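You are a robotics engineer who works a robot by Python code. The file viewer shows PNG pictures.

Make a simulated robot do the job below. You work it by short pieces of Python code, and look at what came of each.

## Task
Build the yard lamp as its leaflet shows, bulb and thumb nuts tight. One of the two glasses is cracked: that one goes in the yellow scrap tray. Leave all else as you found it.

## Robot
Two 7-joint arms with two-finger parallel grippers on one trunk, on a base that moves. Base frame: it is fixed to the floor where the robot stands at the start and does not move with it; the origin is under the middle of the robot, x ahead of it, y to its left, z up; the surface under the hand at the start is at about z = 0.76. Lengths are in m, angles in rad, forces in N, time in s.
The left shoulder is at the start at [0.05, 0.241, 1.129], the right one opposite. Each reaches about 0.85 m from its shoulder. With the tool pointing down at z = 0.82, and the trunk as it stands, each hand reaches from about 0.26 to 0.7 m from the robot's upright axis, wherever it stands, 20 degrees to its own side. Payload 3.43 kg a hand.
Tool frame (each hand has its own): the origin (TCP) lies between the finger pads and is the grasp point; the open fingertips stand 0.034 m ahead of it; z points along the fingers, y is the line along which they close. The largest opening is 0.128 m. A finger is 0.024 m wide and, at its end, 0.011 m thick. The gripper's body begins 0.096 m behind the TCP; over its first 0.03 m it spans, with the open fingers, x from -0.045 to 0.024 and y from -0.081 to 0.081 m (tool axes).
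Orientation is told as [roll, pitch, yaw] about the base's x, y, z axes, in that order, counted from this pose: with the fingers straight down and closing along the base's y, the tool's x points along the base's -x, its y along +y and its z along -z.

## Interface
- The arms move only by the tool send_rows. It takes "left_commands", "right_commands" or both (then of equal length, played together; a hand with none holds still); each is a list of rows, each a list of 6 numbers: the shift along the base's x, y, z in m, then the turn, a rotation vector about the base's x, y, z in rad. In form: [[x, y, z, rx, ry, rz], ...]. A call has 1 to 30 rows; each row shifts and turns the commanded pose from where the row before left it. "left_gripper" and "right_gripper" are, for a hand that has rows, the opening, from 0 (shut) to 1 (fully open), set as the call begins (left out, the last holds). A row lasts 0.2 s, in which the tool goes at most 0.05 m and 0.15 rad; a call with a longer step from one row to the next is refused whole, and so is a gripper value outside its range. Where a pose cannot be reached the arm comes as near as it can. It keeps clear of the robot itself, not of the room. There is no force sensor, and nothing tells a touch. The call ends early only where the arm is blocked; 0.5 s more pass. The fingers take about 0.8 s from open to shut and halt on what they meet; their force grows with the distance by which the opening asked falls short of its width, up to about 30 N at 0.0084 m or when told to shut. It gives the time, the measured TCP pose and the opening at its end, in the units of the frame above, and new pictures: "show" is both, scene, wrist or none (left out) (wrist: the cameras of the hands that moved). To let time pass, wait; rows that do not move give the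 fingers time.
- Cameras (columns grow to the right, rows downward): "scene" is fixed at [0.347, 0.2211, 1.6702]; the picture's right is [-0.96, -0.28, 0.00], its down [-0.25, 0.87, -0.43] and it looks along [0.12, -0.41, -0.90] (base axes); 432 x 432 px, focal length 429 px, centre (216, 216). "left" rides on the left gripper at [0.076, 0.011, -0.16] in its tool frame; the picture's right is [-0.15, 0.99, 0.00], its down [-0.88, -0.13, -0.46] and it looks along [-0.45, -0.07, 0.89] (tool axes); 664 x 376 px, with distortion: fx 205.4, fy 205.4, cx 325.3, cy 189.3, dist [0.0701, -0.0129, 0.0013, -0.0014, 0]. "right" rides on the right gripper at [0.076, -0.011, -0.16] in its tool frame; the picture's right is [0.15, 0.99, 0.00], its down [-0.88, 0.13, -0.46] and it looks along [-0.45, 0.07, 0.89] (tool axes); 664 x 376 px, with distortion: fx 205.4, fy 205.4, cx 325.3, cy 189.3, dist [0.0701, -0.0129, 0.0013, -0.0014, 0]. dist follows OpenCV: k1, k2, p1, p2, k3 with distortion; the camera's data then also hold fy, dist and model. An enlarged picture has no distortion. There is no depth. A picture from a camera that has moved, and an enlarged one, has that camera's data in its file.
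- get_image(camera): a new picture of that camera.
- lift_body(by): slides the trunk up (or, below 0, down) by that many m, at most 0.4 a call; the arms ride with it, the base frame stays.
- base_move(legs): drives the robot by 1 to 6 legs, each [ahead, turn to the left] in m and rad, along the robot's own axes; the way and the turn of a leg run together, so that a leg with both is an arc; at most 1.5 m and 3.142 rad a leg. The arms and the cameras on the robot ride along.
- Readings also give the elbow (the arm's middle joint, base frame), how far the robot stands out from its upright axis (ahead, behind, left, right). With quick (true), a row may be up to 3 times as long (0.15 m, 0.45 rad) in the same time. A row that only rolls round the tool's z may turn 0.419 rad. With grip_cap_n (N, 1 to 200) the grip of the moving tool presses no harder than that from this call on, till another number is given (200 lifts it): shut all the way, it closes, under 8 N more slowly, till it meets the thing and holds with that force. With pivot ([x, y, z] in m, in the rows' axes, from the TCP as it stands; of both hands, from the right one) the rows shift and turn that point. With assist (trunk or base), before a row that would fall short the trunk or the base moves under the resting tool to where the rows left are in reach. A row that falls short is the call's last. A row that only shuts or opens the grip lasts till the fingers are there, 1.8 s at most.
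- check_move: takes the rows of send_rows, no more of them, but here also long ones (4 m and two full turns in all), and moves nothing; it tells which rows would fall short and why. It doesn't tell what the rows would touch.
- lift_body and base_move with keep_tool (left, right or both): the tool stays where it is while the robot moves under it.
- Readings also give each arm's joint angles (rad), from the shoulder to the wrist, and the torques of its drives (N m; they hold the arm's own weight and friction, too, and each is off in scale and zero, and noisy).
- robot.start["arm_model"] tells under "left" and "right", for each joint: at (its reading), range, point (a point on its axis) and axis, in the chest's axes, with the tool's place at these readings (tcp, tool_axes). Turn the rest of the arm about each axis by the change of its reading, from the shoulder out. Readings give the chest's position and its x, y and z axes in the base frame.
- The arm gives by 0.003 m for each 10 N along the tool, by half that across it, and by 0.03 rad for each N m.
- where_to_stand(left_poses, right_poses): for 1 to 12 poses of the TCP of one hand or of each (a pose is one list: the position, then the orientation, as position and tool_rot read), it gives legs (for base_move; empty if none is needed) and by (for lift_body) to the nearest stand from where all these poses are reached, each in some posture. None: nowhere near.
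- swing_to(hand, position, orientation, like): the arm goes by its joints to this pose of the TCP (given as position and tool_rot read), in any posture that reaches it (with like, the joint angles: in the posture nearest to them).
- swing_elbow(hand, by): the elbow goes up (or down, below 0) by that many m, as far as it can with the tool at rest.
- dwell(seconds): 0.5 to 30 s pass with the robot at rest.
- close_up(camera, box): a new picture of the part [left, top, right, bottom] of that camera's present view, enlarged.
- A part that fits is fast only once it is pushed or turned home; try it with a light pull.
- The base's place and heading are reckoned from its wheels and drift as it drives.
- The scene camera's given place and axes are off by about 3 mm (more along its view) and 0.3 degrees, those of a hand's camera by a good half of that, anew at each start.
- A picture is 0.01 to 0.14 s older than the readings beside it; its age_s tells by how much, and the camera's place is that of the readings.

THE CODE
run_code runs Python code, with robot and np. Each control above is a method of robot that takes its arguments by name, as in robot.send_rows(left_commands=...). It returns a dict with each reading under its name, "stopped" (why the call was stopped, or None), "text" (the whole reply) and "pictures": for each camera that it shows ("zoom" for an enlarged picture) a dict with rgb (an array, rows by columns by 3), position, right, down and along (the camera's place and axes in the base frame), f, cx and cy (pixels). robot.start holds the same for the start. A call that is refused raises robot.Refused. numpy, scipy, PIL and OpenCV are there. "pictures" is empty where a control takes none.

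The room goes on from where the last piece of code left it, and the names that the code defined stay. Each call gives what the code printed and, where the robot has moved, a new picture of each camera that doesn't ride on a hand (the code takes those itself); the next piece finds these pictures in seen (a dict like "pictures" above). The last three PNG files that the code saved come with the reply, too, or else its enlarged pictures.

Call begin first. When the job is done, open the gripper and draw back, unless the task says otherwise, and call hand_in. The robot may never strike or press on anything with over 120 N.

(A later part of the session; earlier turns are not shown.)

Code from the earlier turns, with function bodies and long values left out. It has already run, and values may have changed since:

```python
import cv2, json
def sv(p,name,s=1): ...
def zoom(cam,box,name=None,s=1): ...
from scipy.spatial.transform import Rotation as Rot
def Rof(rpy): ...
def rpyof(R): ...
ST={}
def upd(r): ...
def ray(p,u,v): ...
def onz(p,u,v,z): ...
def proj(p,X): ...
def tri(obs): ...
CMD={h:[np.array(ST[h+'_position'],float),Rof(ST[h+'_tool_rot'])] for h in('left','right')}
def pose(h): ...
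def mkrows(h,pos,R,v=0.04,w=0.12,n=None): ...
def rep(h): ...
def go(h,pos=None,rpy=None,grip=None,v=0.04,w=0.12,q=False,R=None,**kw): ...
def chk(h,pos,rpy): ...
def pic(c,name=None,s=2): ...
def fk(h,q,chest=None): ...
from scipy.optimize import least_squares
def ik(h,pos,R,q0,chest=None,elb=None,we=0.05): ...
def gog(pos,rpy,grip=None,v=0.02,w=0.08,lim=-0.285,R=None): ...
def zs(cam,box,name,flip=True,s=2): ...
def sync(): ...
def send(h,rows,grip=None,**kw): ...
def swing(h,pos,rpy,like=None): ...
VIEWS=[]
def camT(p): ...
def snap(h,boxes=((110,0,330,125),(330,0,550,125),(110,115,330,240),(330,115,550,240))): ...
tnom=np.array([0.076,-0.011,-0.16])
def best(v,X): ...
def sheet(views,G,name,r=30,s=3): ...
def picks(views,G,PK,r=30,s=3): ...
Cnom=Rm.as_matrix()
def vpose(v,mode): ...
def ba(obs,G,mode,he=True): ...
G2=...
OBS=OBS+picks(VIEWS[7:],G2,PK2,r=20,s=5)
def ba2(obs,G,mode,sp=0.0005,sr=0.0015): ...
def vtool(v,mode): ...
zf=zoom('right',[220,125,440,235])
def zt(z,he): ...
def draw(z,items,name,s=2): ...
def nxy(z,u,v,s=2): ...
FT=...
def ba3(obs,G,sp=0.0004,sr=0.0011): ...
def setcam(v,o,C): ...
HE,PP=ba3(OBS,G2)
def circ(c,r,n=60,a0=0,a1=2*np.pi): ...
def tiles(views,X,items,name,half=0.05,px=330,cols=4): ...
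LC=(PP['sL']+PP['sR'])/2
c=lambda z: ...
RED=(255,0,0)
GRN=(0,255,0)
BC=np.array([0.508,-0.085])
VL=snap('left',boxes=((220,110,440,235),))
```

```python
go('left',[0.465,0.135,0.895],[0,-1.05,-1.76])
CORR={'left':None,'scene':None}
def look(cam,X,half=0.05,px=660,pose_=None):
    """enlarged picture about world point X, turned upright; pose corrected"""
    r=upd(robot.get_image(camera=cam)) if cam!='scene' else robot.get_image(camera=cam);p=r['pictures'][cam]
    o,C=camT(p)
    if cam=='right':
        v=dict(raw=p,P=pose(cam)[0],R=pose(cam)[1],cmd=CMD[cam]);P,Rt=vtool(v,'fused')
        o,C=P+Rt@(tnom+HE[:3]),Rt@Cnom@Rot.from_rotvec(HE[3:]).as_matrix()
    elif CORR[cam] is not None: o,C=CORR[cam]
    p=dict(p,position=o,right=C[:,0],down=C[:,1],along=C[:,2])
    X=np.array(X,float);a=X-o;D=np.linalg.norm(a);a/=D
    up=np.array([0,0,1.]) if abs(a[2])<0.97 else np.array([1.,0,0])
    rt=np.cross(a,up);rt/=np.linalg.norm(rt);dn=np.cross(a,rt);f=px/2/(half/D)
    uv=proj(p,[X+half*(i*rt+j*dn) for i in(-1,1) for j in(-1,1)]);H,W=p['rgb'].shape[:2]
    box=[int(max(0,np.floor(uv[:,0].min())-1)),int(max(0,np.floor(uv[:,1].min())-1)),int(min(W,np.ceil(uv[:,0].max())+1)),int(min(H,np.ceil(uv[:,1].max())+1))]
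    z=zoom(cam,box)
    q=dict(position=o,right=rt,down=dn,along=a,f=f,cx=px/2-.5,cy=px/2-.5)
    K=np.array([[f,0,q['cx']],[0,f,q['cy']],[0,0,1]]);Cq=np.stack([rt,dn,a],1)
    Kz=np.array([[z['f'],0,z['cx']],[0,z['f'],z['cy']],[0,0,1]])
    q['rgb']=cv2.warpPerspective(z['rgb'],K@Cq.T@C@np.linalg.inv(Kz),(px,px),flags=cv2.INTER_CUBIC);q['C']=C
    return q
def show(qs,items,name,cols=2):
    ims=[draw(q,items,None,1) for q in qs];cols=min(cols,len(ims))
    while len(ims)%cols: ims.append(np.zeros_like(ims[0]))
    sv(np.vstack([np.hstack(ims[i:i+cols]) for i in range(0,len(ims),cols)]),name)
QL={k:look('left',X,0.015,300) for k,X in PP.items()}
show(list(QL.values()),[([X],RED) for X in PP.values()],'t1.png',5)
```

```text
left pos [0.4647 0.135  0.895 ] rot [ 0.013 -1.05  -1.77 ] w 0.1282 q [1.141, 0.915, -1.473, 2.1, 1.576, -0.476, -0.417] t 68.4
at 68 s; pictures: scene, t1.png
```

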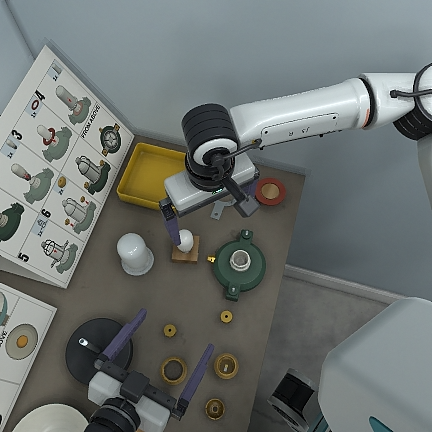

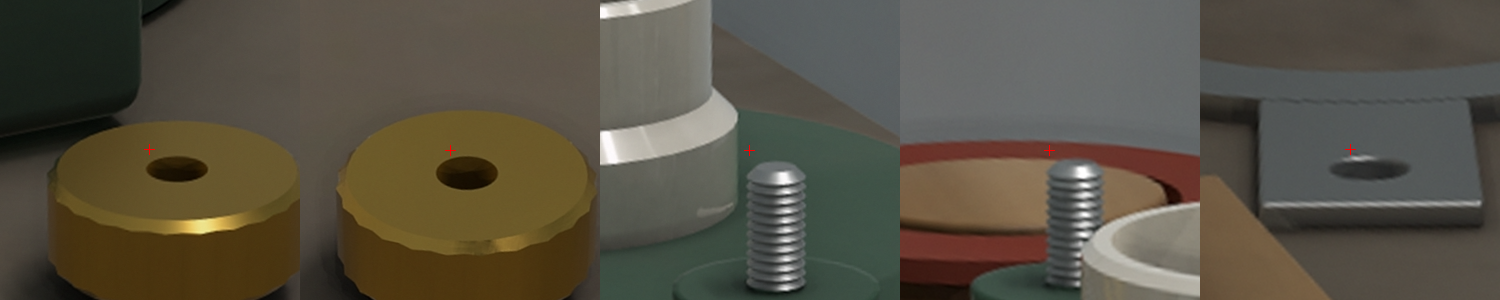

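```python
def register(cam,items,sp=0.002,sr=0.005):
    # items: (look picture, world point, u, v)
    q0=items[0][0];o0,C0=q0['position'],q0['C']
    ds=[C0.T@ray(q,u,v)[1] for q,X,u,v in items]
    def f(x):
        o=o0+x[:3];C=Rot.from_rotvec(x[3:]).as_matrix()@C0
        return np.r_[np.concatenate([np.cross(C@d,np.array(it[1])-o) for d,it in zip(ds,items)])/0.0002,x[:3]/sp,x[3:]/sr]
    s=least_squares(f,np.zeros(6),x_scale=1e-3);print('reg',s.x*1e3,np.linalg.norm(s.fun[:-6].reshape(-1,3),axis=1)*0.2)
    CORR[cam]=(o0+s.x[:3],Rot.from_rotvec(s.x[3:]).as_matrix()@C0)
register('left',[(QL[k],PP[k],*uv) for k,uv in dict(n1=(177,169),n2=(167,173),sL=(176,166),sR=(176,163),h1=(170,168)).items()])
def ruler(q,xy,z0,z1,st=0.01,w=0.03):
    rt=np.array(q['right']);return [([np.r_[xy,z]-rt*w,np.r_[xy,z]+rt*w],(255,255,0) if abs(z*20-round(z*20))<1e-6 else (0,160,255)) for z in np.arange(z0,z1+1e-6,st)]+[([np.r_[xy,z0],np.r_[xy,z1]],GRN)]
BC=np.array([0.5085,-0.086])
a=look('left',[*BC,0.81],0.06);b=look('left',[*LC[:2],0.80],0.06)
sv(np.hstack([draw(a,ruler(a,BC,0.76,0.86),None,1),draw(b,ruler(b,LC[:2],0.76,0.83)+[(circ(c(0.8195),0.016),RED)],None,1)]),'t1.png')
```

```text
reg [ 1.1111 -3.0208  0.9813 -0.0075  0.1263  1.5989] [0.0999 0.0498 0.0427 0.1733 0.1028]
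at 68 s; pictures: t1.png
```

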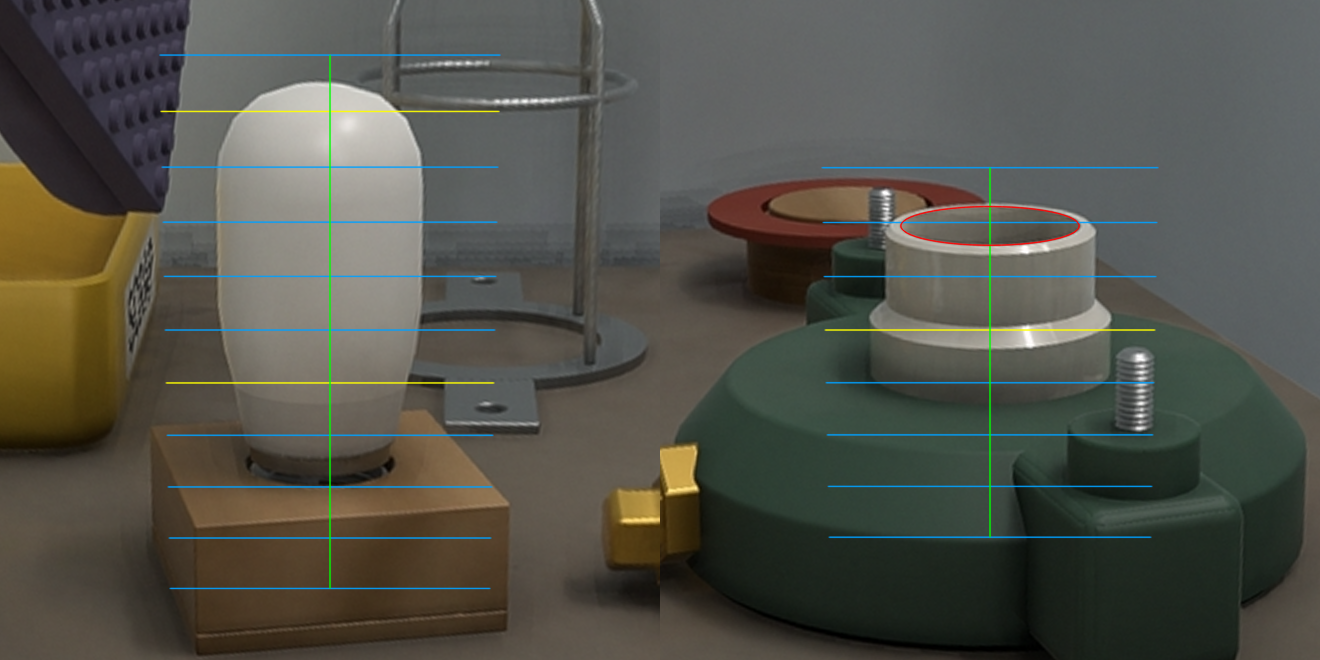

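```python
def cyl(q,xy,r,z0,z1):
    d=np.array(xy)-np.array(q['position'])[:2];D=np.linalg.norm(d)
    if D<=r: return []
    d/=D;n=np.array([d[1],-d[0]]);s=r/D;cc=np.sqrt(1-s*s)
    return [([np.r_[xy+r*(sg*n*cc-d*s),z0],np.r_[xy+r*(sg*n*cc-d*s),z1]],RED) for sg in(1,-1)]
BC=np.array([0.5103,-0.0862])
T=tiles([VIEWS[i] for i in(0,1,2,3,4,5,6,10)],[*BC,0.83],[],'t1.png',0.035)
sv(np.vstack([np.hstack([draw(q,cyl(q,BC,0.0185,0.815,0.84)+[(circ([*BC,0.838],0.0185),GRN)],None,1) for q in T[i:i+4]]) for i in(0,4)]),'t1.png')
```

```text
at 68 s; pictures: t1.png
```

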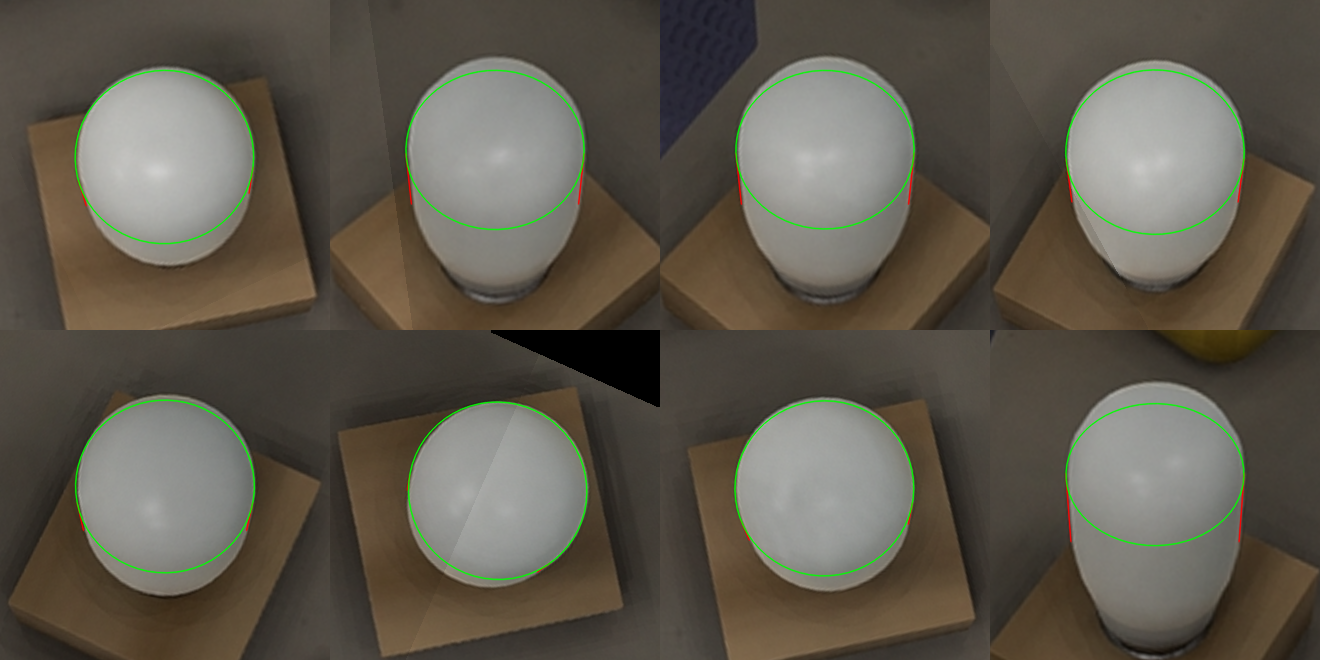

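```python
BC=np.array([0.5103,-0.0864])
go('right',[*BC,0.94],[0,0,0.1],grip=0.45)
go('right',[*BC,0.847],v=0.025)
a=look('left',[*BC,0.83],0.06);b=look('right',[*BC,0.83],0.05)
show([a,b],[([[*BC,0.76],[*BC,0.9]],GRN)],'t1.png')
```

```text
right pos [ 0.5095 -0.0853  0.9391] rot [-0.001  0.     0.096] w 0.0573 q [1.813, 0.562, -1.796, 1.421, -1.353, 1.513, -2.796] t 70.4
right pos [ 0.5095 -0.0861  0.8457] rot [0.    0.003 0.095] w 0.0573 q [1.653, 0.557, -1.859, 1.424, -1.464, 1.34, -2.777] t 71.7
at 72 s; pictures: scene, t1.png
```

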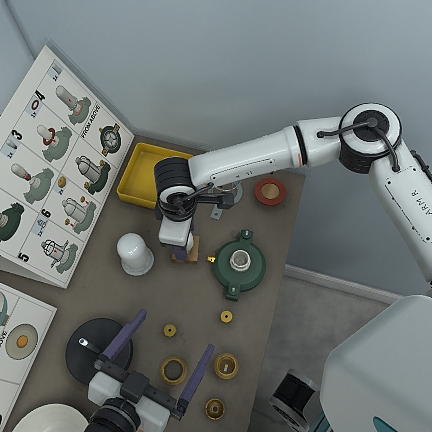

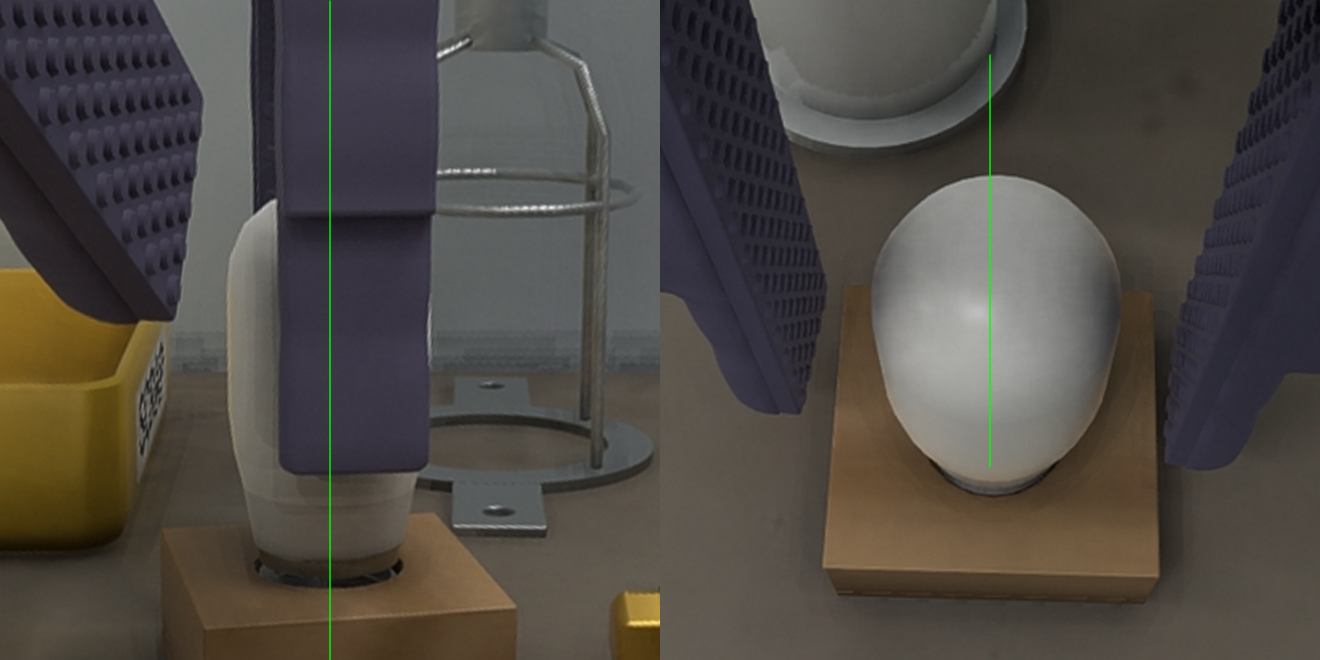

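```python
def grip(h,g,cap=None):
    kw={} if cap is None else dict(grip_cap_n=cap)
    r=send(h,[[0,0,0,0,0,0]],g,**kw);return ST[h+'_width']
print(grip('right',0,16)); send('right',[[0]*6]*2);print(ST['right_width'],ST['right_joint torques'])
go('right',[*BC,0.88],v=0.008)
go('right',[*BC,0.925],v=0.02)
a=look('left',[*BC,0.88],0.06);b=look('right',[*BC,0.90],0.05)
show([a,b],[([[*BC,0.76],[*BC,0.95]],GRN)],'t1.png')
```

```text
0.0358
0.0355 [17.07, 1.32, 6.75, -0.78, -0.19, -0.02, -0.07]
right pos [ 0.5095 -0.0867  0.8785] rot [0.    0.001 0.095] w 0.0352 q [1.703, 0.565, -1.829, 1.435, -1.433, 1.401, -2.779] t 75.1
right pos [ 0.5082 -0.0866  0.9239] rot [0.    0.001 0.095] w 0.0352 q [1.773, 0.572, -1.789, 1.435, -1.388, 1.489, -2.786] t 76.1
at 76 s; pictures: scene, t1.png
```

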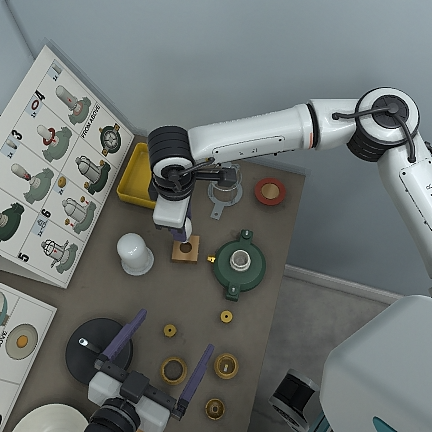

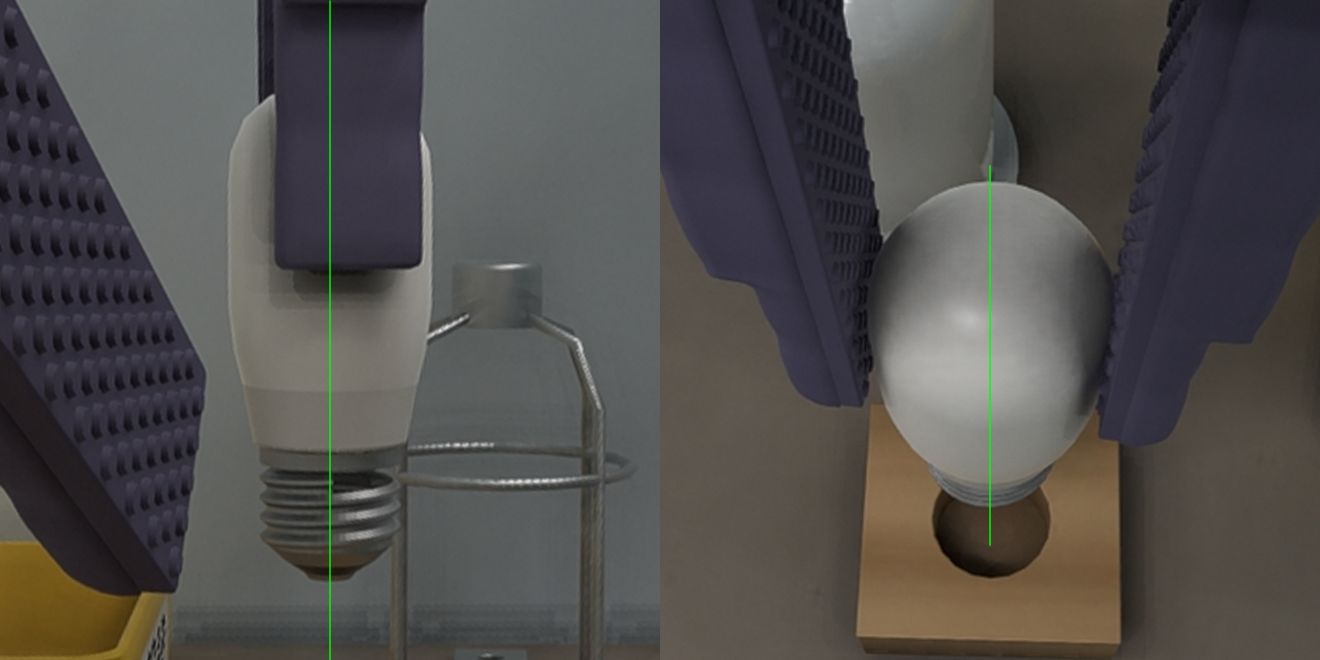

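```python
grip('right',0,20)
LXY=LC[:2].copy()
go('right',[*LXY,0.925],[0,0,0.2],v=0.025)
a=look('left',[*LXY,0.86],0.06);b=look('right',[*LXY,0.83],0.04)
sv(np.hstack([draw(a,ruler(a,LXY,0.82,0.92)+[(circ(c(0.8195),0.016),RED)],None,1),draw(b,[(circ(c(0.8195),0.016),RED),([c(0.8),c(0.92)],GRN)],None,1)]),'t1.png')
print(ST['right_joint torques'])
```

```text
right pos [ 0.3852 -0.083   0.924 ] rot [-0.003  0.004  0.196] w 0.0351 q [1.85, 0.915, -1.81, 1.984, -1.422, 1.492, -2.676] t 78.4
[12.21, -0.18, 6.8, -1.15, -0.13, 0.03, -0.11]
at 78 s; pictures: scene, t1.png
```

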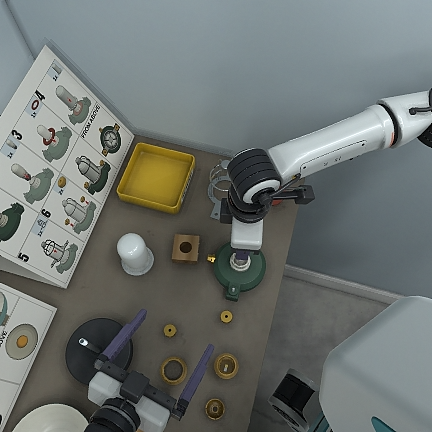

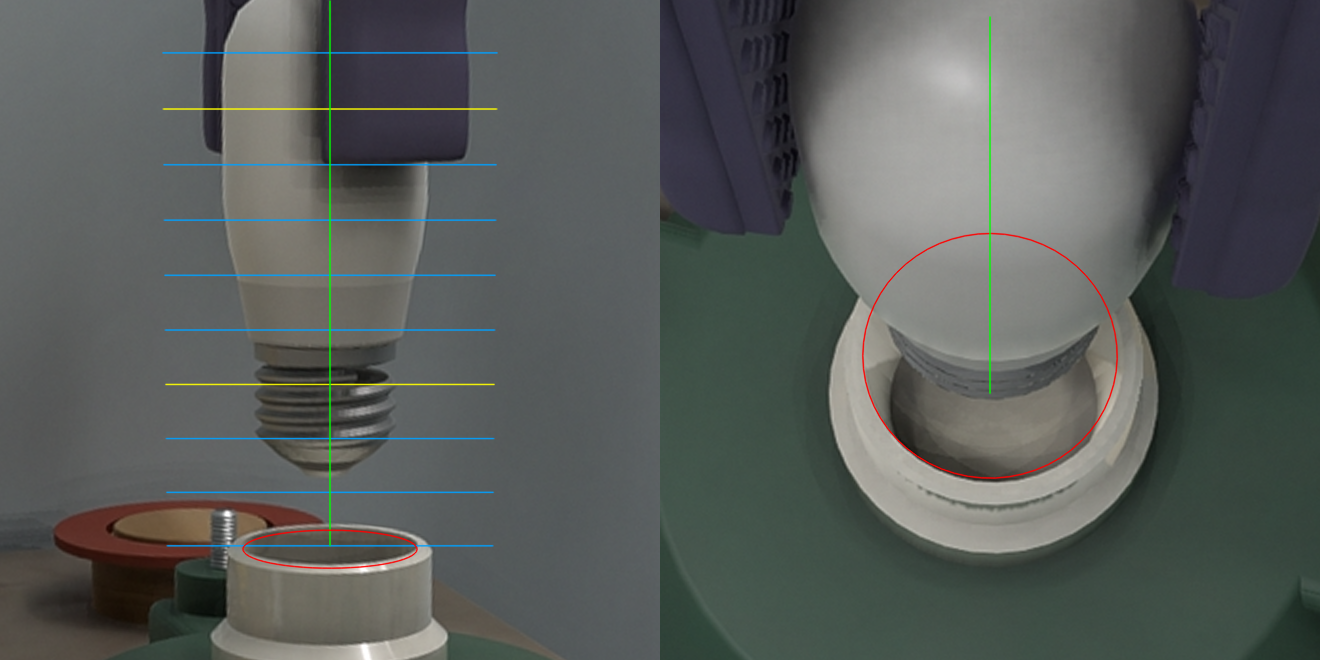

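```python
def jac(h):
    P,Rr,pts,ax=fk(h,ST[h+'_joint angles']);return np.vstack([np.cross(ax,P-pts).T,ax.T])
def tq(h='right'): return np.array(ST[h+'_joint torques'])
BX=LXY+np.array([-0.0007,0.0001])
qs=[]
for z in(0.912,0.903,0.899,0.896):
    go('right',[*BX,z],v=0.004,q=True)
    print(z,pose('right')[0],tq(),ST['right_width'])
    qs.append(look('left',[*LXY,0.845],0.05,440))
sv(np.hstack([draw(a,ruler(a,LXY,0.82,0.89,w=0.004),None,1)[:,60:380] for a in qs]),'t1.png')
```

```text
0.912 [ 0.3844 -0.0834  0.911 ] [12.38  0.44  6.75 -0.39 -0.23 -0.13  0.01] 0.0351
0.903 [ 0.3839 -0.0826  0.9027] [13.22  1.05  6.97 -0.71 -0.26 -0.12  0.04] 0.0351
0.899 [ 0.3841 -0.0823  0.8984] [13.11  0.76  6.66 -0.44 -0.22 -0.17  0.  ] 0.0352
0.896 [ 0.3839 -0.0842  0.8973] [11.76 -0.61  6.76 -1.75 -0.38 -0.42 -0.1 ] 0.0351
at 81 s; pictures: scene, t1.png
```

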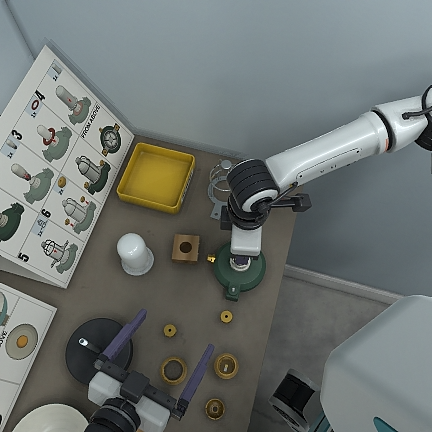

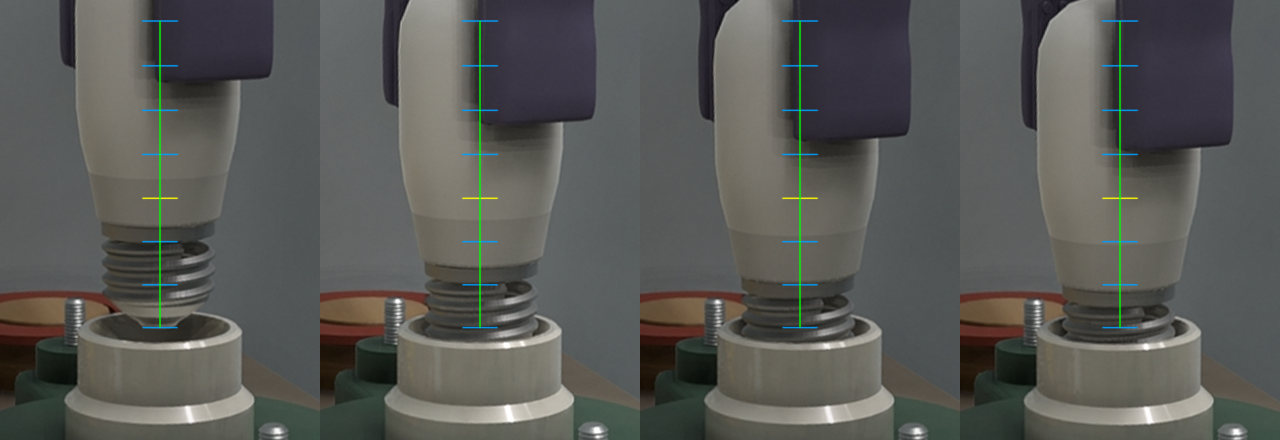

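```python
def shift(a,b,box):
    x0,y0,x1,y1=box
    A=cv2.cvtColor(a['rgb'],cv2.COLOR_RGB2GRAY).astype(np.float32);Bm=cv2.cvtColor(b['rgb'],cv2.COLOR_RGB2GRAY).astype(np.float32)
    m=cv2.matchTemplate(Bm,A[y0:y1,x0:x1],cv2.TM_CCOEFF_NORMED);_,mx,_,(x,y)=cv2.minMaxLoc(m)
    return np.array([x-x0,y-y0]),mx
LUG=PP['sL']-[0,0,0.012]
REFLUG=look('left',LUG,0.025,500)
def lugshift():
    s,m=shift(REFLUG,look('left',LUG,0.025,500),(150,130,350,400));return s*0.1,round(m,2)
def turn(ang,dz=0.0,w=0.25,h='right',g=None):
    n=int(np.ceil(abs(ang)/w));return send(h,[[0,0,dz/n,0,0,ang/n]]*n,g)
def status(tag=''):
    P,Rr=pose('right');y=Rot.from_matrix(Rr@CMD['right'][1].T).as_rotvec()
    print(tag,'z %.4f'%CMD['right'][0][2],'dP',((P-CMD['right'][0])*1e3).round(1),'dR',(y*1e3).round(0),'q7',ST['right_joint angles'][6],'tq',tq(),'w',ST['right_width'],'lug',lugshift())
qs=[]
for i in range(4):
    turn(-0.6,-0.0003);status()
    qs.append(look('left',[*LXY,0.845],0.05,440))
sv(np.hstack([draw(a,ruler(a,LXY,0.82,0.89,w=0.004),None,1)[:,60:380] for a in qs]),'t1.png')
```

```text
z 0.8957 dP [-0.7 -1.2  1.2] dR [-1.  1.  0.] q7 -2.077 tq [12.01  0.75  6.13 -0.79 -0.3  -0.13 -0.03] w 0.0351 lug (array([ 0.2, -0.4]), 0.99)
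 z 0.8954 dP [-0.9  0.4  0.8] dR [ 1.  1. -4.] q7 -1.473 tq [10.83 -0.1   5.6  -0.51 -0.34 -0.35  0.  ] w 0.0351 lug (array([0. , 0.2]), 1.0)
 z 0.8951 dP [0.1 0.5 0.6] dR [2. 2. 1.] q7 -0.881 tq [11.15  0.84  5.94 -1.11 -0.71 -0.23  0.02] w 0.0351 lug (array([-0.1, -0.1]), 0.99)
 z 0.8948 dP [0.4 0.4 0.6] dR [ 3.  0. -3.] q7 -0.274 tq [10.44  0.63  4.86 -0.62  0.05  0.45  0.03] w 0.0351 lug (array([ 0.1, -0.2]), 0.99)
at 85 s; pictures: scene, t1.png
```

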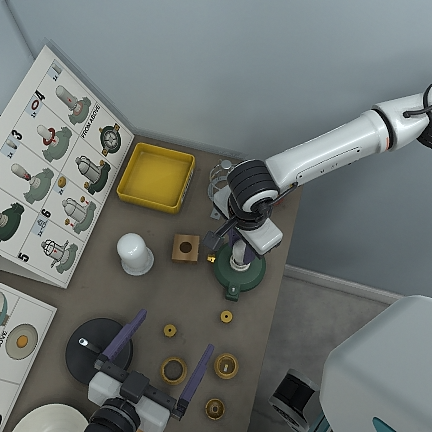

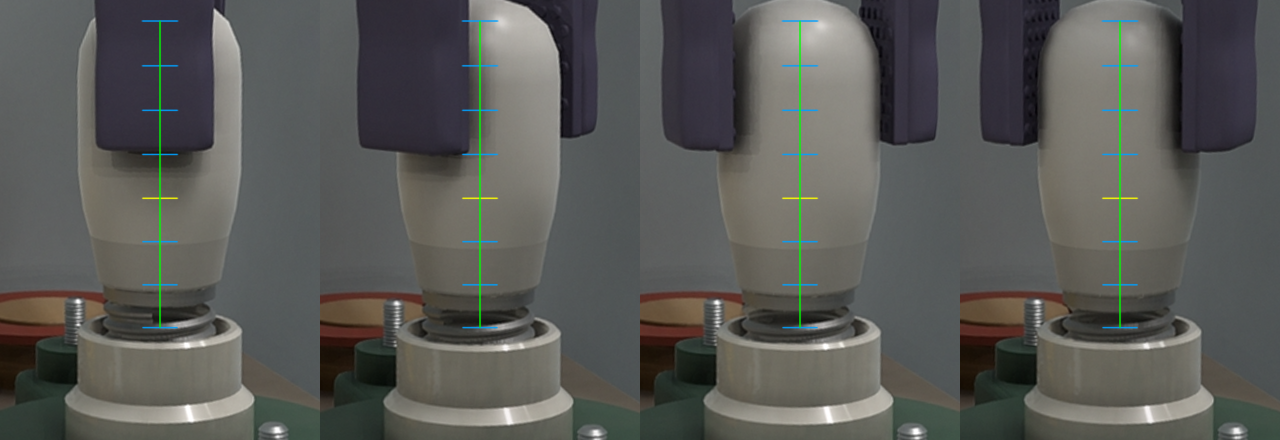

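```python
qs=[]
for i in range(5):
    turn(-0.6,-0.00035);status()
    if i>0: qs.append(look('left',[*LXY,0.845],0.05,440))
    if tq()[6]>0.25: break
sv(np.hstack([draw(a,ruler(a,LXY,0.82,0.89,w=0.004),None,1)[:,60:380] for a in qs]),'t1.png')
```

```text
z 0.8945 dP [ 0.2 -0.6  0.7] dR [ 1. -3. -3.] q7 0.325 tq [10.87  0.24  5.55 -0.19  0.08  0.37 -0.02] w 0.0351 lug (array([0.2, 0. ]), 0.99)
 z 0.8941 dP [ 0.4 -1.   0.8] dR [-0. -1. -9.] q7 0.929 tq [11.05 -0.13  5.81  0.76  0.41  0.22  0.02] w 0.0351 lug (array([ 0.3, -0.1]), 0.99)
 z 0.8938 dP [-0.6 -1.1  0.1] dR [-6. -4. -9.] q7 1.527 tq [10.78  0.52  5.04  0.31  0.32  0.23  0.07] w 0.0351 lug (array([ 0.2, -0.4]), 1.0)
 z 0.8934 dP [-1.1 -1.3  0.1] dR [ -4.  -1. -10.] q7 2.128 tq [11.82 -0.22  6.14  0.14  0.27 -0.31 -0.02] w 0.0351 lug (array([ 0.1, -0.3]), 0.99)
 z 0.8931 dP [-0.8 -1.4  0.4] dR [ 0. -1. -8.] q7 2.723 tq [11.15 -0.77  6.28 -0.34  0.21 -0.26  0.  ] w 0.0351 lug (array([ 0.1, -0.1]), 0.99)
at 90 s; pictures: scene, t1.png
```

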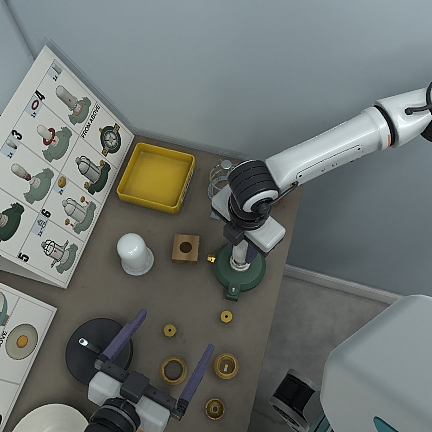

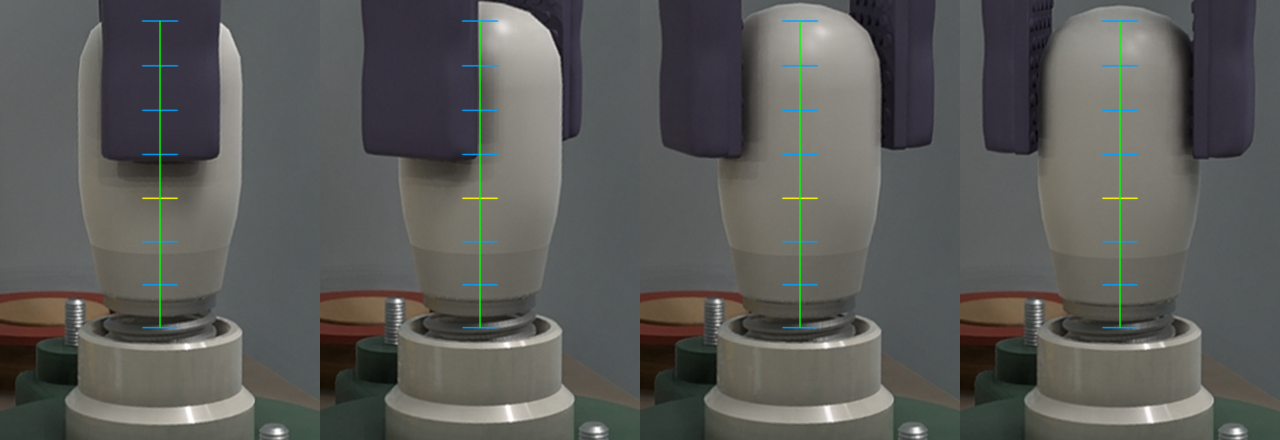

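```python
grip('right',0.42)
turn(5.4,-0.004,w=0.4)
go('right',[LXY[0]-0.0002,LXY[1],CMD['right'][0][2]],q=True)
status('open');qs=[look('left',[*LXY,0.845],0.05,440)]
grip('right',0,20);status('shut')
for i in range(12):
    turn(-0.45,-0.00026);status()
    if i%4==3: qs.append(look('left',[*LXY,0.845],0.05,440))
    if tq()[6]>0.17 or abs(lugshift()[0][0])>1: qs.append(look('left',[*LXY,0.845],0.05,440));break
sv(np.hstack([draw(a,ruler(a,LXY,0.82,0.89,w=0.004),None,1)[:,60:380] for a in qs]),'t1.png')
```

```text
open z 0.8890 dP [-1.7 -1.3 -0.1] dR [ 5.  1. -1.] q7 -2.674 tq [12.36  0.37  6.61 -0.61 -0.15 -0.04 -0.02] w 0.0544 lug (array([ 0.1, -0.2]), 0.99)
shut z 0.8890 dP [-0.1 -0.9 -0.8] dR [ 4.  1. -1.] q7 -2.676 tq [13.24  0.36  7.22 -0.45 -0.04 -0.16 -0.01] w 0.0356 lug (array([ 0.2, -0.2]), 1.0)
 z 0.8888 dP [-0.2 -1.  -0.9] dR [ 3. -2. -5.] q7 -2.227 tq [12.94  0.52  7.11 -0.45 -0.38 -0.26  0.  ] w 0.0356 lug (array([ 0.2, -0.5]), 0.99)
 z 0.8885 dP [-0.4 -1.2 -0.8] dR [ 3. -1. -1.] q7 -1.777 tq [12.51  0.23  6.67 -0.77 -0.18 -0.04 -0.01] w 0.0356 lug (array([ 0.3, -0.3]), 1.0)
 z 0.8883 dP [-1.5 -0.9  0.1] dR [ 2. -4. -7.] q7 -1.318 tq [12.24  0.63  6.75 -1.32 -0.18 -0.13  0.05] w 0.0356 lug (array([ 0.2, -0.5]), 0.99)
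 z 0.8880 dP [-1.6 -0.8  0.1] dR [-3. -3. -5.] q7 -0.869 tq [12.98  0.44  6.94 -0.39 -0.32 -0.35  0.02] w 0.0356 lug (array([ 0.1, -0.3]), 1.0)
 z 0.8878 dP [-1.7 -0.7  0.1] dR [-0. -3. -0.] q7 -0.421 tq [12.34  0.98  6.92 -0.38 -0.27 -0.08  0.04] w 0.0356 lug (array([ 0.3, -0.2]), 1.0)
 z 0.8875 dP [-1.7 -1.   0.2] dR [-3. -3. -7.] q7 0.033 tq [12.48  0.13  7.14 -1.07 -0.37  0.    0.06] w 0.0356 lug (array([0.1, 0. ]), 0.99)
 z 0.8872 dP [-1.6 -0.9  0.3] dR [-4. -2. -5.] q7 0.483 tq [13.56  0.67  6.89 -0.7  -0.28  0.04 -0.08] w 0.0356 lug (array([ 0.2, -0.4]), 0.99)
 z 0.8870 dP [-1.6 -0.8  0.2] dR [-6.  1. -1.] q7 0.93 tq [12.75  0.09  7.15 -1.05 -0.31 -0.05  0.01] w 0.0356 lug (array([ 0.1, -0.1]), 0.99)
 z 0.8867 dP [-1.4  0.4 -0.4] dR [-2.  4. -0.] q7 1.375 tq [12.45  0.08  7.36 -0.65 -0.31 -0.03  0.05] w 0.0356 lug (array([0.2, 0. ]), 0.99)
 z 0.8865 dP [-1.3  0.4 -0.5] dR [ 0.  4. -4.] q7 1.827 tq [13.56  0.5   6.52 -0.62 -0.28 -0.02  0.02] w 0.0356 lug (array([ 0.2, -0.4]), 0.99)
 z 0.8862 dP [-0.4 -1.1 -0.7] dR [ 3.  2. -2.] q7 2.274 tq [13.18 -0.29  6.44 -1.13 -0.25  0.03  0.03] w 0.0356 lug (array([ 0.1, -0.1]), 0.99)
 z 0.8859 dP [-0.3 -1.3 -0.6] dR [ 3.  2. -0.] q7 2.717 tq [12.24  0.24  6.63 -1.11 -0.25  0.03 -0.01] w 0.0356 lug (array([0.2, 0. ]), 0.99)
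at 106 s; pictures: scene, t1.png
```

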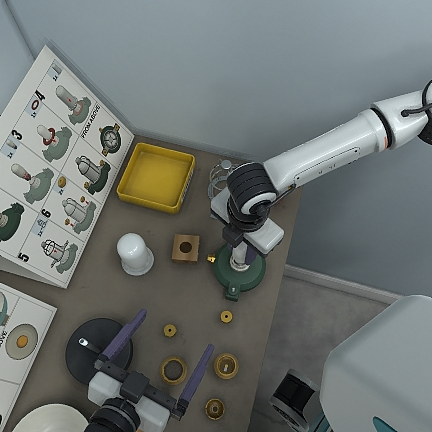

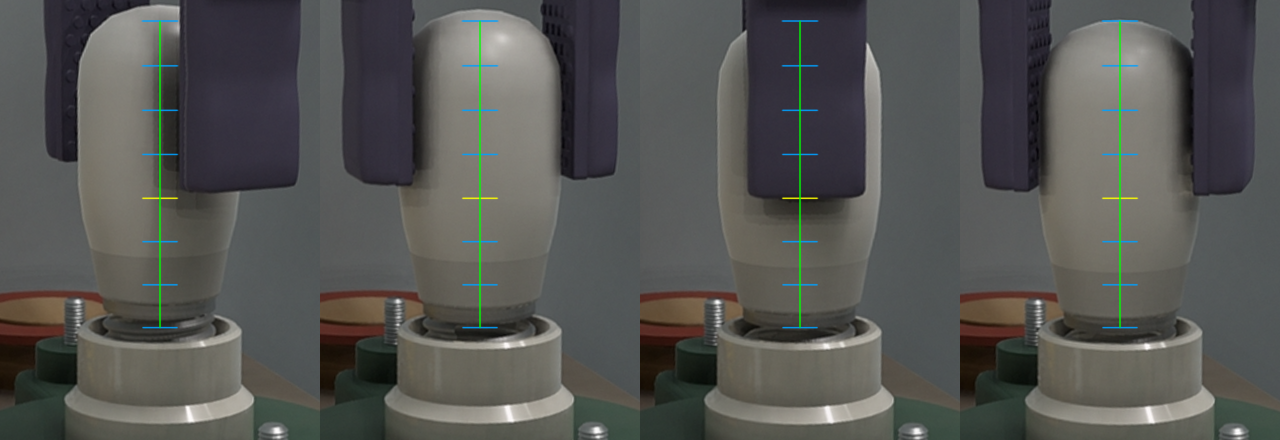

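```python
grip('right',0.42)
turn(5.4,0,w=0.4)
status('open');qs=[look('left',[*LXY,0.845],0.05,440)]
grip('right',0,20);status('shut')
for i in range(18):
    turn(-0.3,-0.00017);status()
    if i%6==5: qs.append(look('left',[*LXY,0.845],0.05,440))
    if abs(tq()[6])>0.17 or abs(lugshift()[0][0])>1: qs.append(look('left',[*LXY,0.845],0.05,440));break
sv(np.hstack([draw(a,ruler(a,LXY,0.82,0.89,w=0.004),None,1)[:,60:380] for a in qs]),'t1.png')
```

```text
open z 0.8859 dP [-0.4 -0.9 -0. ] dR [ 3. -1.  0.] q7 -2.676 tq [12.54  0.22  6.79 -0.62 -0.28  0.03  0.05] w 0.0534 lug (array([ 0.3, -0.3]), 0.99)
shut z 0.8859 dP [-0.3 -1.3 -0. ] dR [ 1. -2. -1.] q7 -2.674 tq [12.87  0.81  6.67 -0.78 -0.22 -0.06  0.  ] w 0.035 lug (array([ 0.2, -0.2]), 0.99)
 z 0.8858 dP [-0.3 -1.4 -0.1] dR [ 2. -5. -7.] q7 -2.368 tq [12.38  1.05  7.22 -0.61 -0.19 -0.1   0.01] w 0.035 lug (array([ 0.2, -0.2]), 1.0)
 z 0.8856 dP [-0.3 -1.5  0. ] dR [-1. -5. -3.] q7 -2.072 tq [12.37  0.34  6.86 -0.67 -0.18  0.04  0.03] w 0.035 lug (array([0.2, 0. ]), 1.0)
 z 0.8854 dP [-0.4  0.5 -1.3] dR [-2. -2. -2.] q7 -1.772 tq [12.37  0.59  6.84 -0.69 -0.19 -0.1   0.  ] w 0.0349 lug (array([ 0.2, -0.2]), 0.99)
 z 0.8853 dP [-0.4  0.4 -1.4] dR [-1.  2. -0.] q7 -1.473 tq [12.54  0.21  7.16 -1.2  -0.05 -0.26 -0.04] w 0.0347 lug (array([ 0.2, -0.4]), 0.99)
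 z 0.8851 dP [-0.5  0.5 -1.4] dR [-4.  2. -3.] q7 -1.171 tq [11.3   0.41  6.83 -0.36 -0.05 -0.34  0.04] w 0.0347 lug (array([ 0. , -0.1]), 0.99)
 z 0.8849 dP [-0.7  0.5 -1.3] dR [-5.  2.  1.] q7 -0.871 tq [11.53  0.92  6.75 -0.36  0.01 -0.37  0.03] w 0.0347 lug (array([ 0.2, -0.4]), 0.99)
 z 0.8847 dP [-0.5 -1.8 -0. ] dR [ 1.  3. -5.] q7 -0.572 tq [11.84 -0.87  6.59  0.3   0.44 -0.34  0.02] w 0.0347 lug (array([0.3, 0. ]), 0.99)
 z 0.8846 dP [-0.5 -1.9 -0.1] dR [5. 3. 2.] q7 -0.283 tq [12.75 -0.2   7.54 -0.99 -0.32 -0.77 -0.02] w 0.0347 lug (array([ 0.2, -0.1]), 0.99)
 z 0.8844 dP [-0.4 -1.7 -0.1] dR [ 3.  9. -0.] q7 0.019 tq [13.08 -1.02  7.65 -0.7  -0.5  -0.78  0.  ] w 0.0347 lug (array([ 0.1, -0.1]), 0.99)
 z 0.8842 dP [-1.7 -0.5 -0. ] dR [ 4.  8. -5.] q7 0.321 tq [12.14 -0.82  7.43 -1.22 -0.5  -1.   -0.07] w 0.0347 lug (array([-0.1, -0.2]), 0.99)
 z 0.8841 dP [-1.8 -0.5 -0.1] dR [ 6.  2. -5.] q7 0.621 tq [12.   -0.67  6.96 -0.66 -0.42 -0.96  0.06] w 0.0347 lug (array([0., 0.]), 1.0)
 z 0.8839 dP [-1.9 -0.3 -0.1] dR [ 9. -4. -3.] q7 0.923 tq [12.65 -0.9   7.06 -0.59 -0.55 -0.67 -0.06] w 0.0347 lug (array([0. , 0.1]), 1.0)
 z 0.8837 dP [-1.2 -0.7 -0.2] dR [ 8. -5. -3.] q7 1.225 tq [12.47 -1.15  6.52 -0.61 -0.29 -0.19 -0.04] w 0.0347 lug (array([ 0.1, -0.1]), 1.0)
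 z 0.8836 dP [-1.2 -0.5 -0.3] dR [ 3. -8. -3.] q7 1.527 tq [12.02 -0.88  6.45 -0.39 -0.23 -0.13  0.07] w 0.0347 lug (array([-0.1,  0.1]), 0.99)
 z 0.8834 dP [-1.1 -0.5 -0.3] dR [ 1. -8.  2.] q7 1.826 tq [11.5  -0.09  6.39 -0.29 -0.31 -0.6   0.03] w 0.0347 lug (array([ 0.1, -0.1]), 0.99)
 z 0.8832 dP [-1.4  0.   0.2] dR [  4. -10.   1.] q7 2.122 tq [11.5   0.11  6.66 -1.13 -0.01 -0.32  0.  ] w 0.0347 lug (array([-0.1,  0.1]), 1.0)
 z 0.8830 dP [-1.9  0.1  0.2] dR [  3. -12.  18.] q7 2.41 tq [12.55  0.26  6.71 -1.85 -0.28  0.17  0.41] w 0.0352 lug (array([-0.1, -0.1]), 0.99)
at 123 s; pictures: scene, t1.png
```

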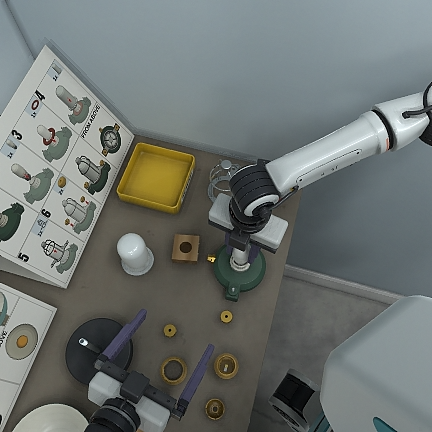

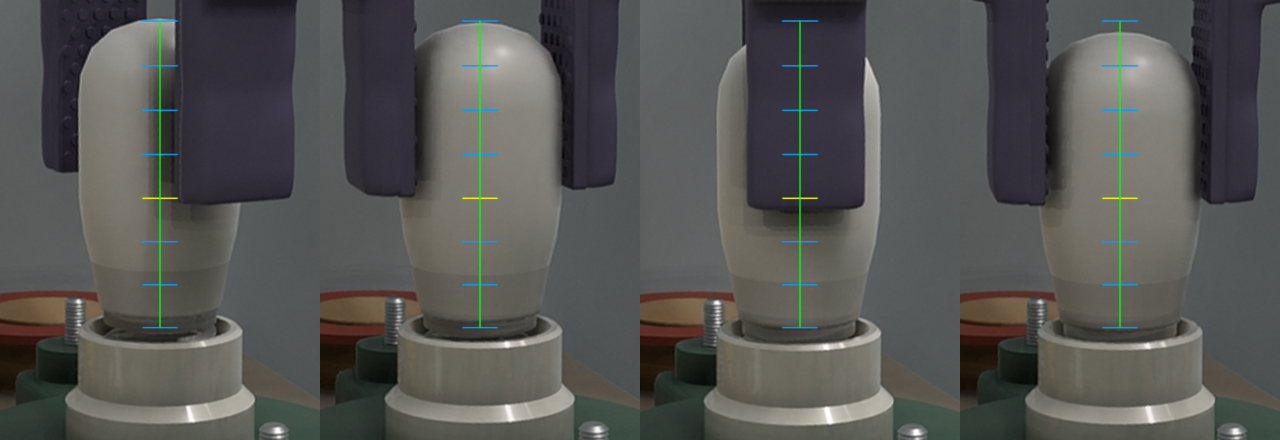

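```python
for i in range(5):
    turn(-0.04,0);status()
    if abs(tq()[6])>0.75 or abs(lugshift()[0][0])>1: break
a=look('left',[*LXY,0.83],0.07);b=look('right',[*LXY,0.83],0.05);show([a,b],[],'t1.png')
```

```text
z 0.8830 dP [0.2 0.1 0.1] dR [ 5. -7. 10.] q7 2.454 tq [13.19  0.42  6.92 -1.02 -0.28 -0.34  0.27] w 0.0352 lug (array([-0.1,  0.1]), 0.99)
 z 0.8830 dP [0.2 0.5 0.1] dR [ 5. -8. 16.] q7 2.487 tq [12.5   0.39  6.82 -1.47 -0.28 -0.03  0.3 ] w 0.0352 lug (array([-0.1,  0. ]), 0.99)
 z 0.8830 dP [ 0.2 -0.1  0.2] dR [  6. -11.  15.] q7 2.525 tq [12.94 -0.32  6.69 -2.11 -0.44  0.06  0.37] w 0.035 lug (array([-0.3,  0.1]), 0.99)
 z 0.8830 dP [ 0.3 -0.1  0.1] dR [ 4. -7. 13.] q7 2.569 tq [13.04 -0.29  6.63 -1.49 -0.18 -0.18  0.29] w 0.035 lug (array([-0.2,  0. ]), 0.99)
 z 0.8830 dP [0.3 0.  0.1] dR [-0. -1. 13.] q7 2.611 tq [13.71  0.81  6.62 -0.76 -0.29 -0.13  0.25] w 0.0347 lug (array([-0.1,  0. ]), 0.99)
at 126 s; pictures: scene, t1.png
```

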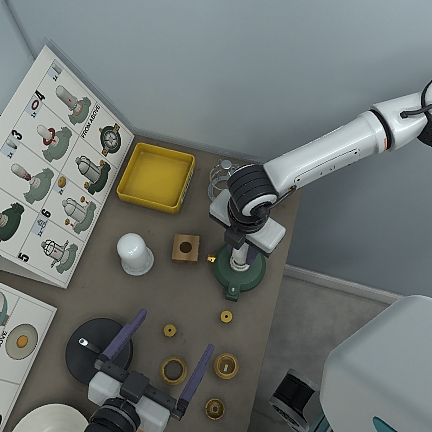

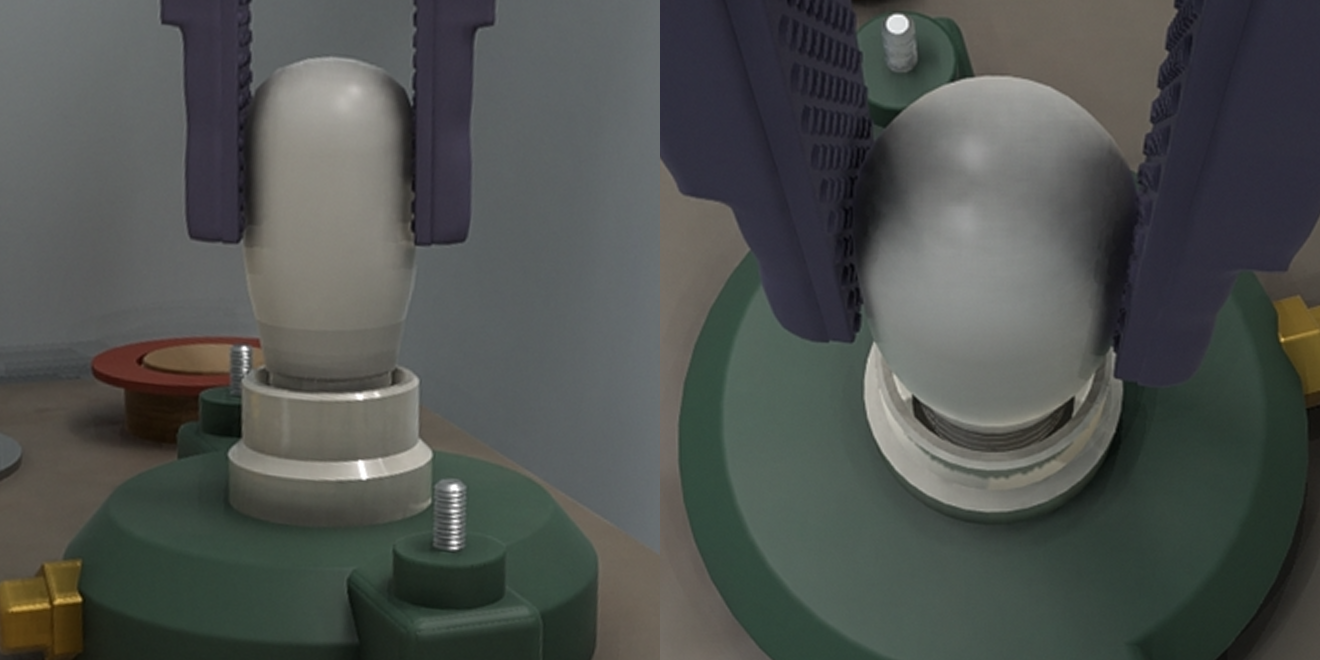

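```python
def edge_row(q,x0,x1,y0,y1):
    g=cv2.cvtColor(q['rgb'],cv2.COLOR_RGB2GRAY).astype(float)[y0:y1,x0:x1].mean(1);d=np.abs(np.gradient(g));i=d.argmax();a,b=max(0,i-3),i+4
    return y0+(d[a:b]*np.arange(len(d))[a:b]).sum()/d[a:b].sum()
def bulbtop():
    q=look('left',[*LXY,0.887],0.015,300);q2=look('left',[*LXY,0.8195],0.015,300)
    return round(edge_row(q,135,165,110,190)*0.1,3),round(edge_row(q2,135,165,188,215)*0.1,3),q,q2
grip('right',0.42)
turn(3.3,0,w=0.4)
status('open');t0=bulbtop();print(t0[:2]);show(t0[2:],[],'t1.png')
grip('right',0,30);status('shut')
for i in range(8):
    turn(-0.06,0);status();print(bulbtop()[:2])
    if abs(tq()[6])>0.8 or abs(lugshift()[0][0])>1: break
```

```text
open z 0.8830 dP [-0.1  0.2 -0.2] dR [-3. -5.  6.] q7 -0.675 tq [12.43  0.65  6.58 -0.8  -0.14  0.07 -0.02] w 0.0537 lug (array([-0.1, -0.1]), 0.99)
(np.float64(14.475), np.float64(19.456))
shut z 0.8830 dP [ 0.1  0.1 -0.1] dR [-3. -5.  6.] q7 -0.675 tq [13.05  0.33  6.79 -0.68 -0.21 -0.09 -0.01] w 0.0348 lug (array([-0.1,  0. ]), 0.99)
 z 0.8830 dP [-2.   1.4  0.1] dR [  4. -17.   9.] q7 -0.618 tq [13.57  0.87  6.48 -2.1  -0.98  0.45  0.17] w 0.0344 lug (array([-1.6,  0.4]), 0.98)
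(np.float64(14.629), np.float64(19.794))
at 130 s; pictures: scene, t1.png
```

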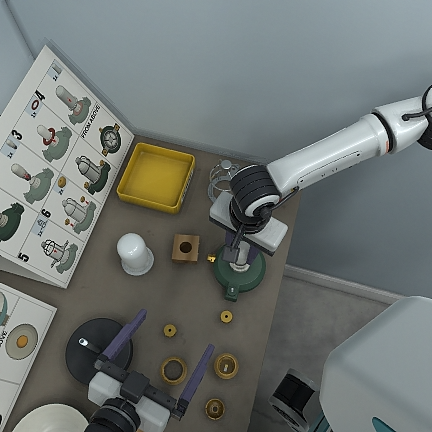

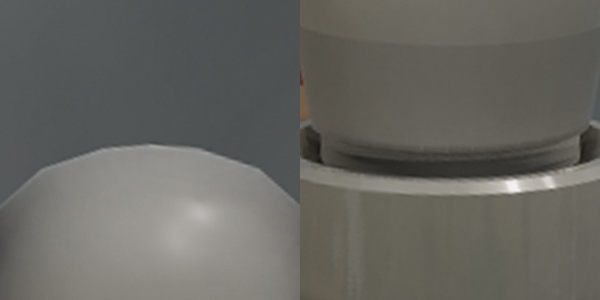

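```python
grip('right',0.42);status('open')
turn(0.7,0);print(rpyof(CMD['right'][1]))
a=look('left',PP['sL'],0.02,330);b=look('right',PP['sL'],0.02,330);show([a,b],[([PP['sL']],RED)],'t1.png')
chk('left',[0.384,0.06,0.875],[0,-0.7,-1.56])
q,e,er,el=ik('left',np.array([0.384,0.002,0.804]),Rof([0,-0.7,-1.56]),np.array(ST['left_joint angles']));print(q,e,er,el)
go('left',[0.40,0.09,0.90],[0,-0.7,-1.56],grip=0.4)
go('left',[0.384,0.042,0.851],v=0.02)
CORR['left']=None
pic('left','l.png')
```

```text
open z 0.8830 dP [ 0.3 -0.9 -0.2] dR [-0. -4.  1.] q7 -0.616 tq [12.49  0.06  6.71 -1.18 -0.14  0.03 -0.06] w 0.0536 lug (array([-1.4,  0.4]), 0.97)
[ 0.    0.   -1.16]
every row is in reach
[ 0.9924  0.2283 -1.4844  1.8509  0.7205 -1.0278  0.4635] 6.278669822280499e-06 3.5336841958642165e-05 [0.479  0.4381 0.9657]
left pos [0.4    0.0895 0.8992] rot [ 0.004 -0.697 -1.563] w 0.0507 q [1.279, 0.52, -1.48, 2.218, 0.976, -1.072, 0.571] t 133.9
left pos [0.3841 0.0423 0.8506] rot [ 0.004 -0.697 -1.563] w 0.0507 q [1.19, 0.349, -1.564, 2.053, 0.817, -1.031, 0.611] t 135.2
at 135 s; pictures: scene, t1.png, l.png
```

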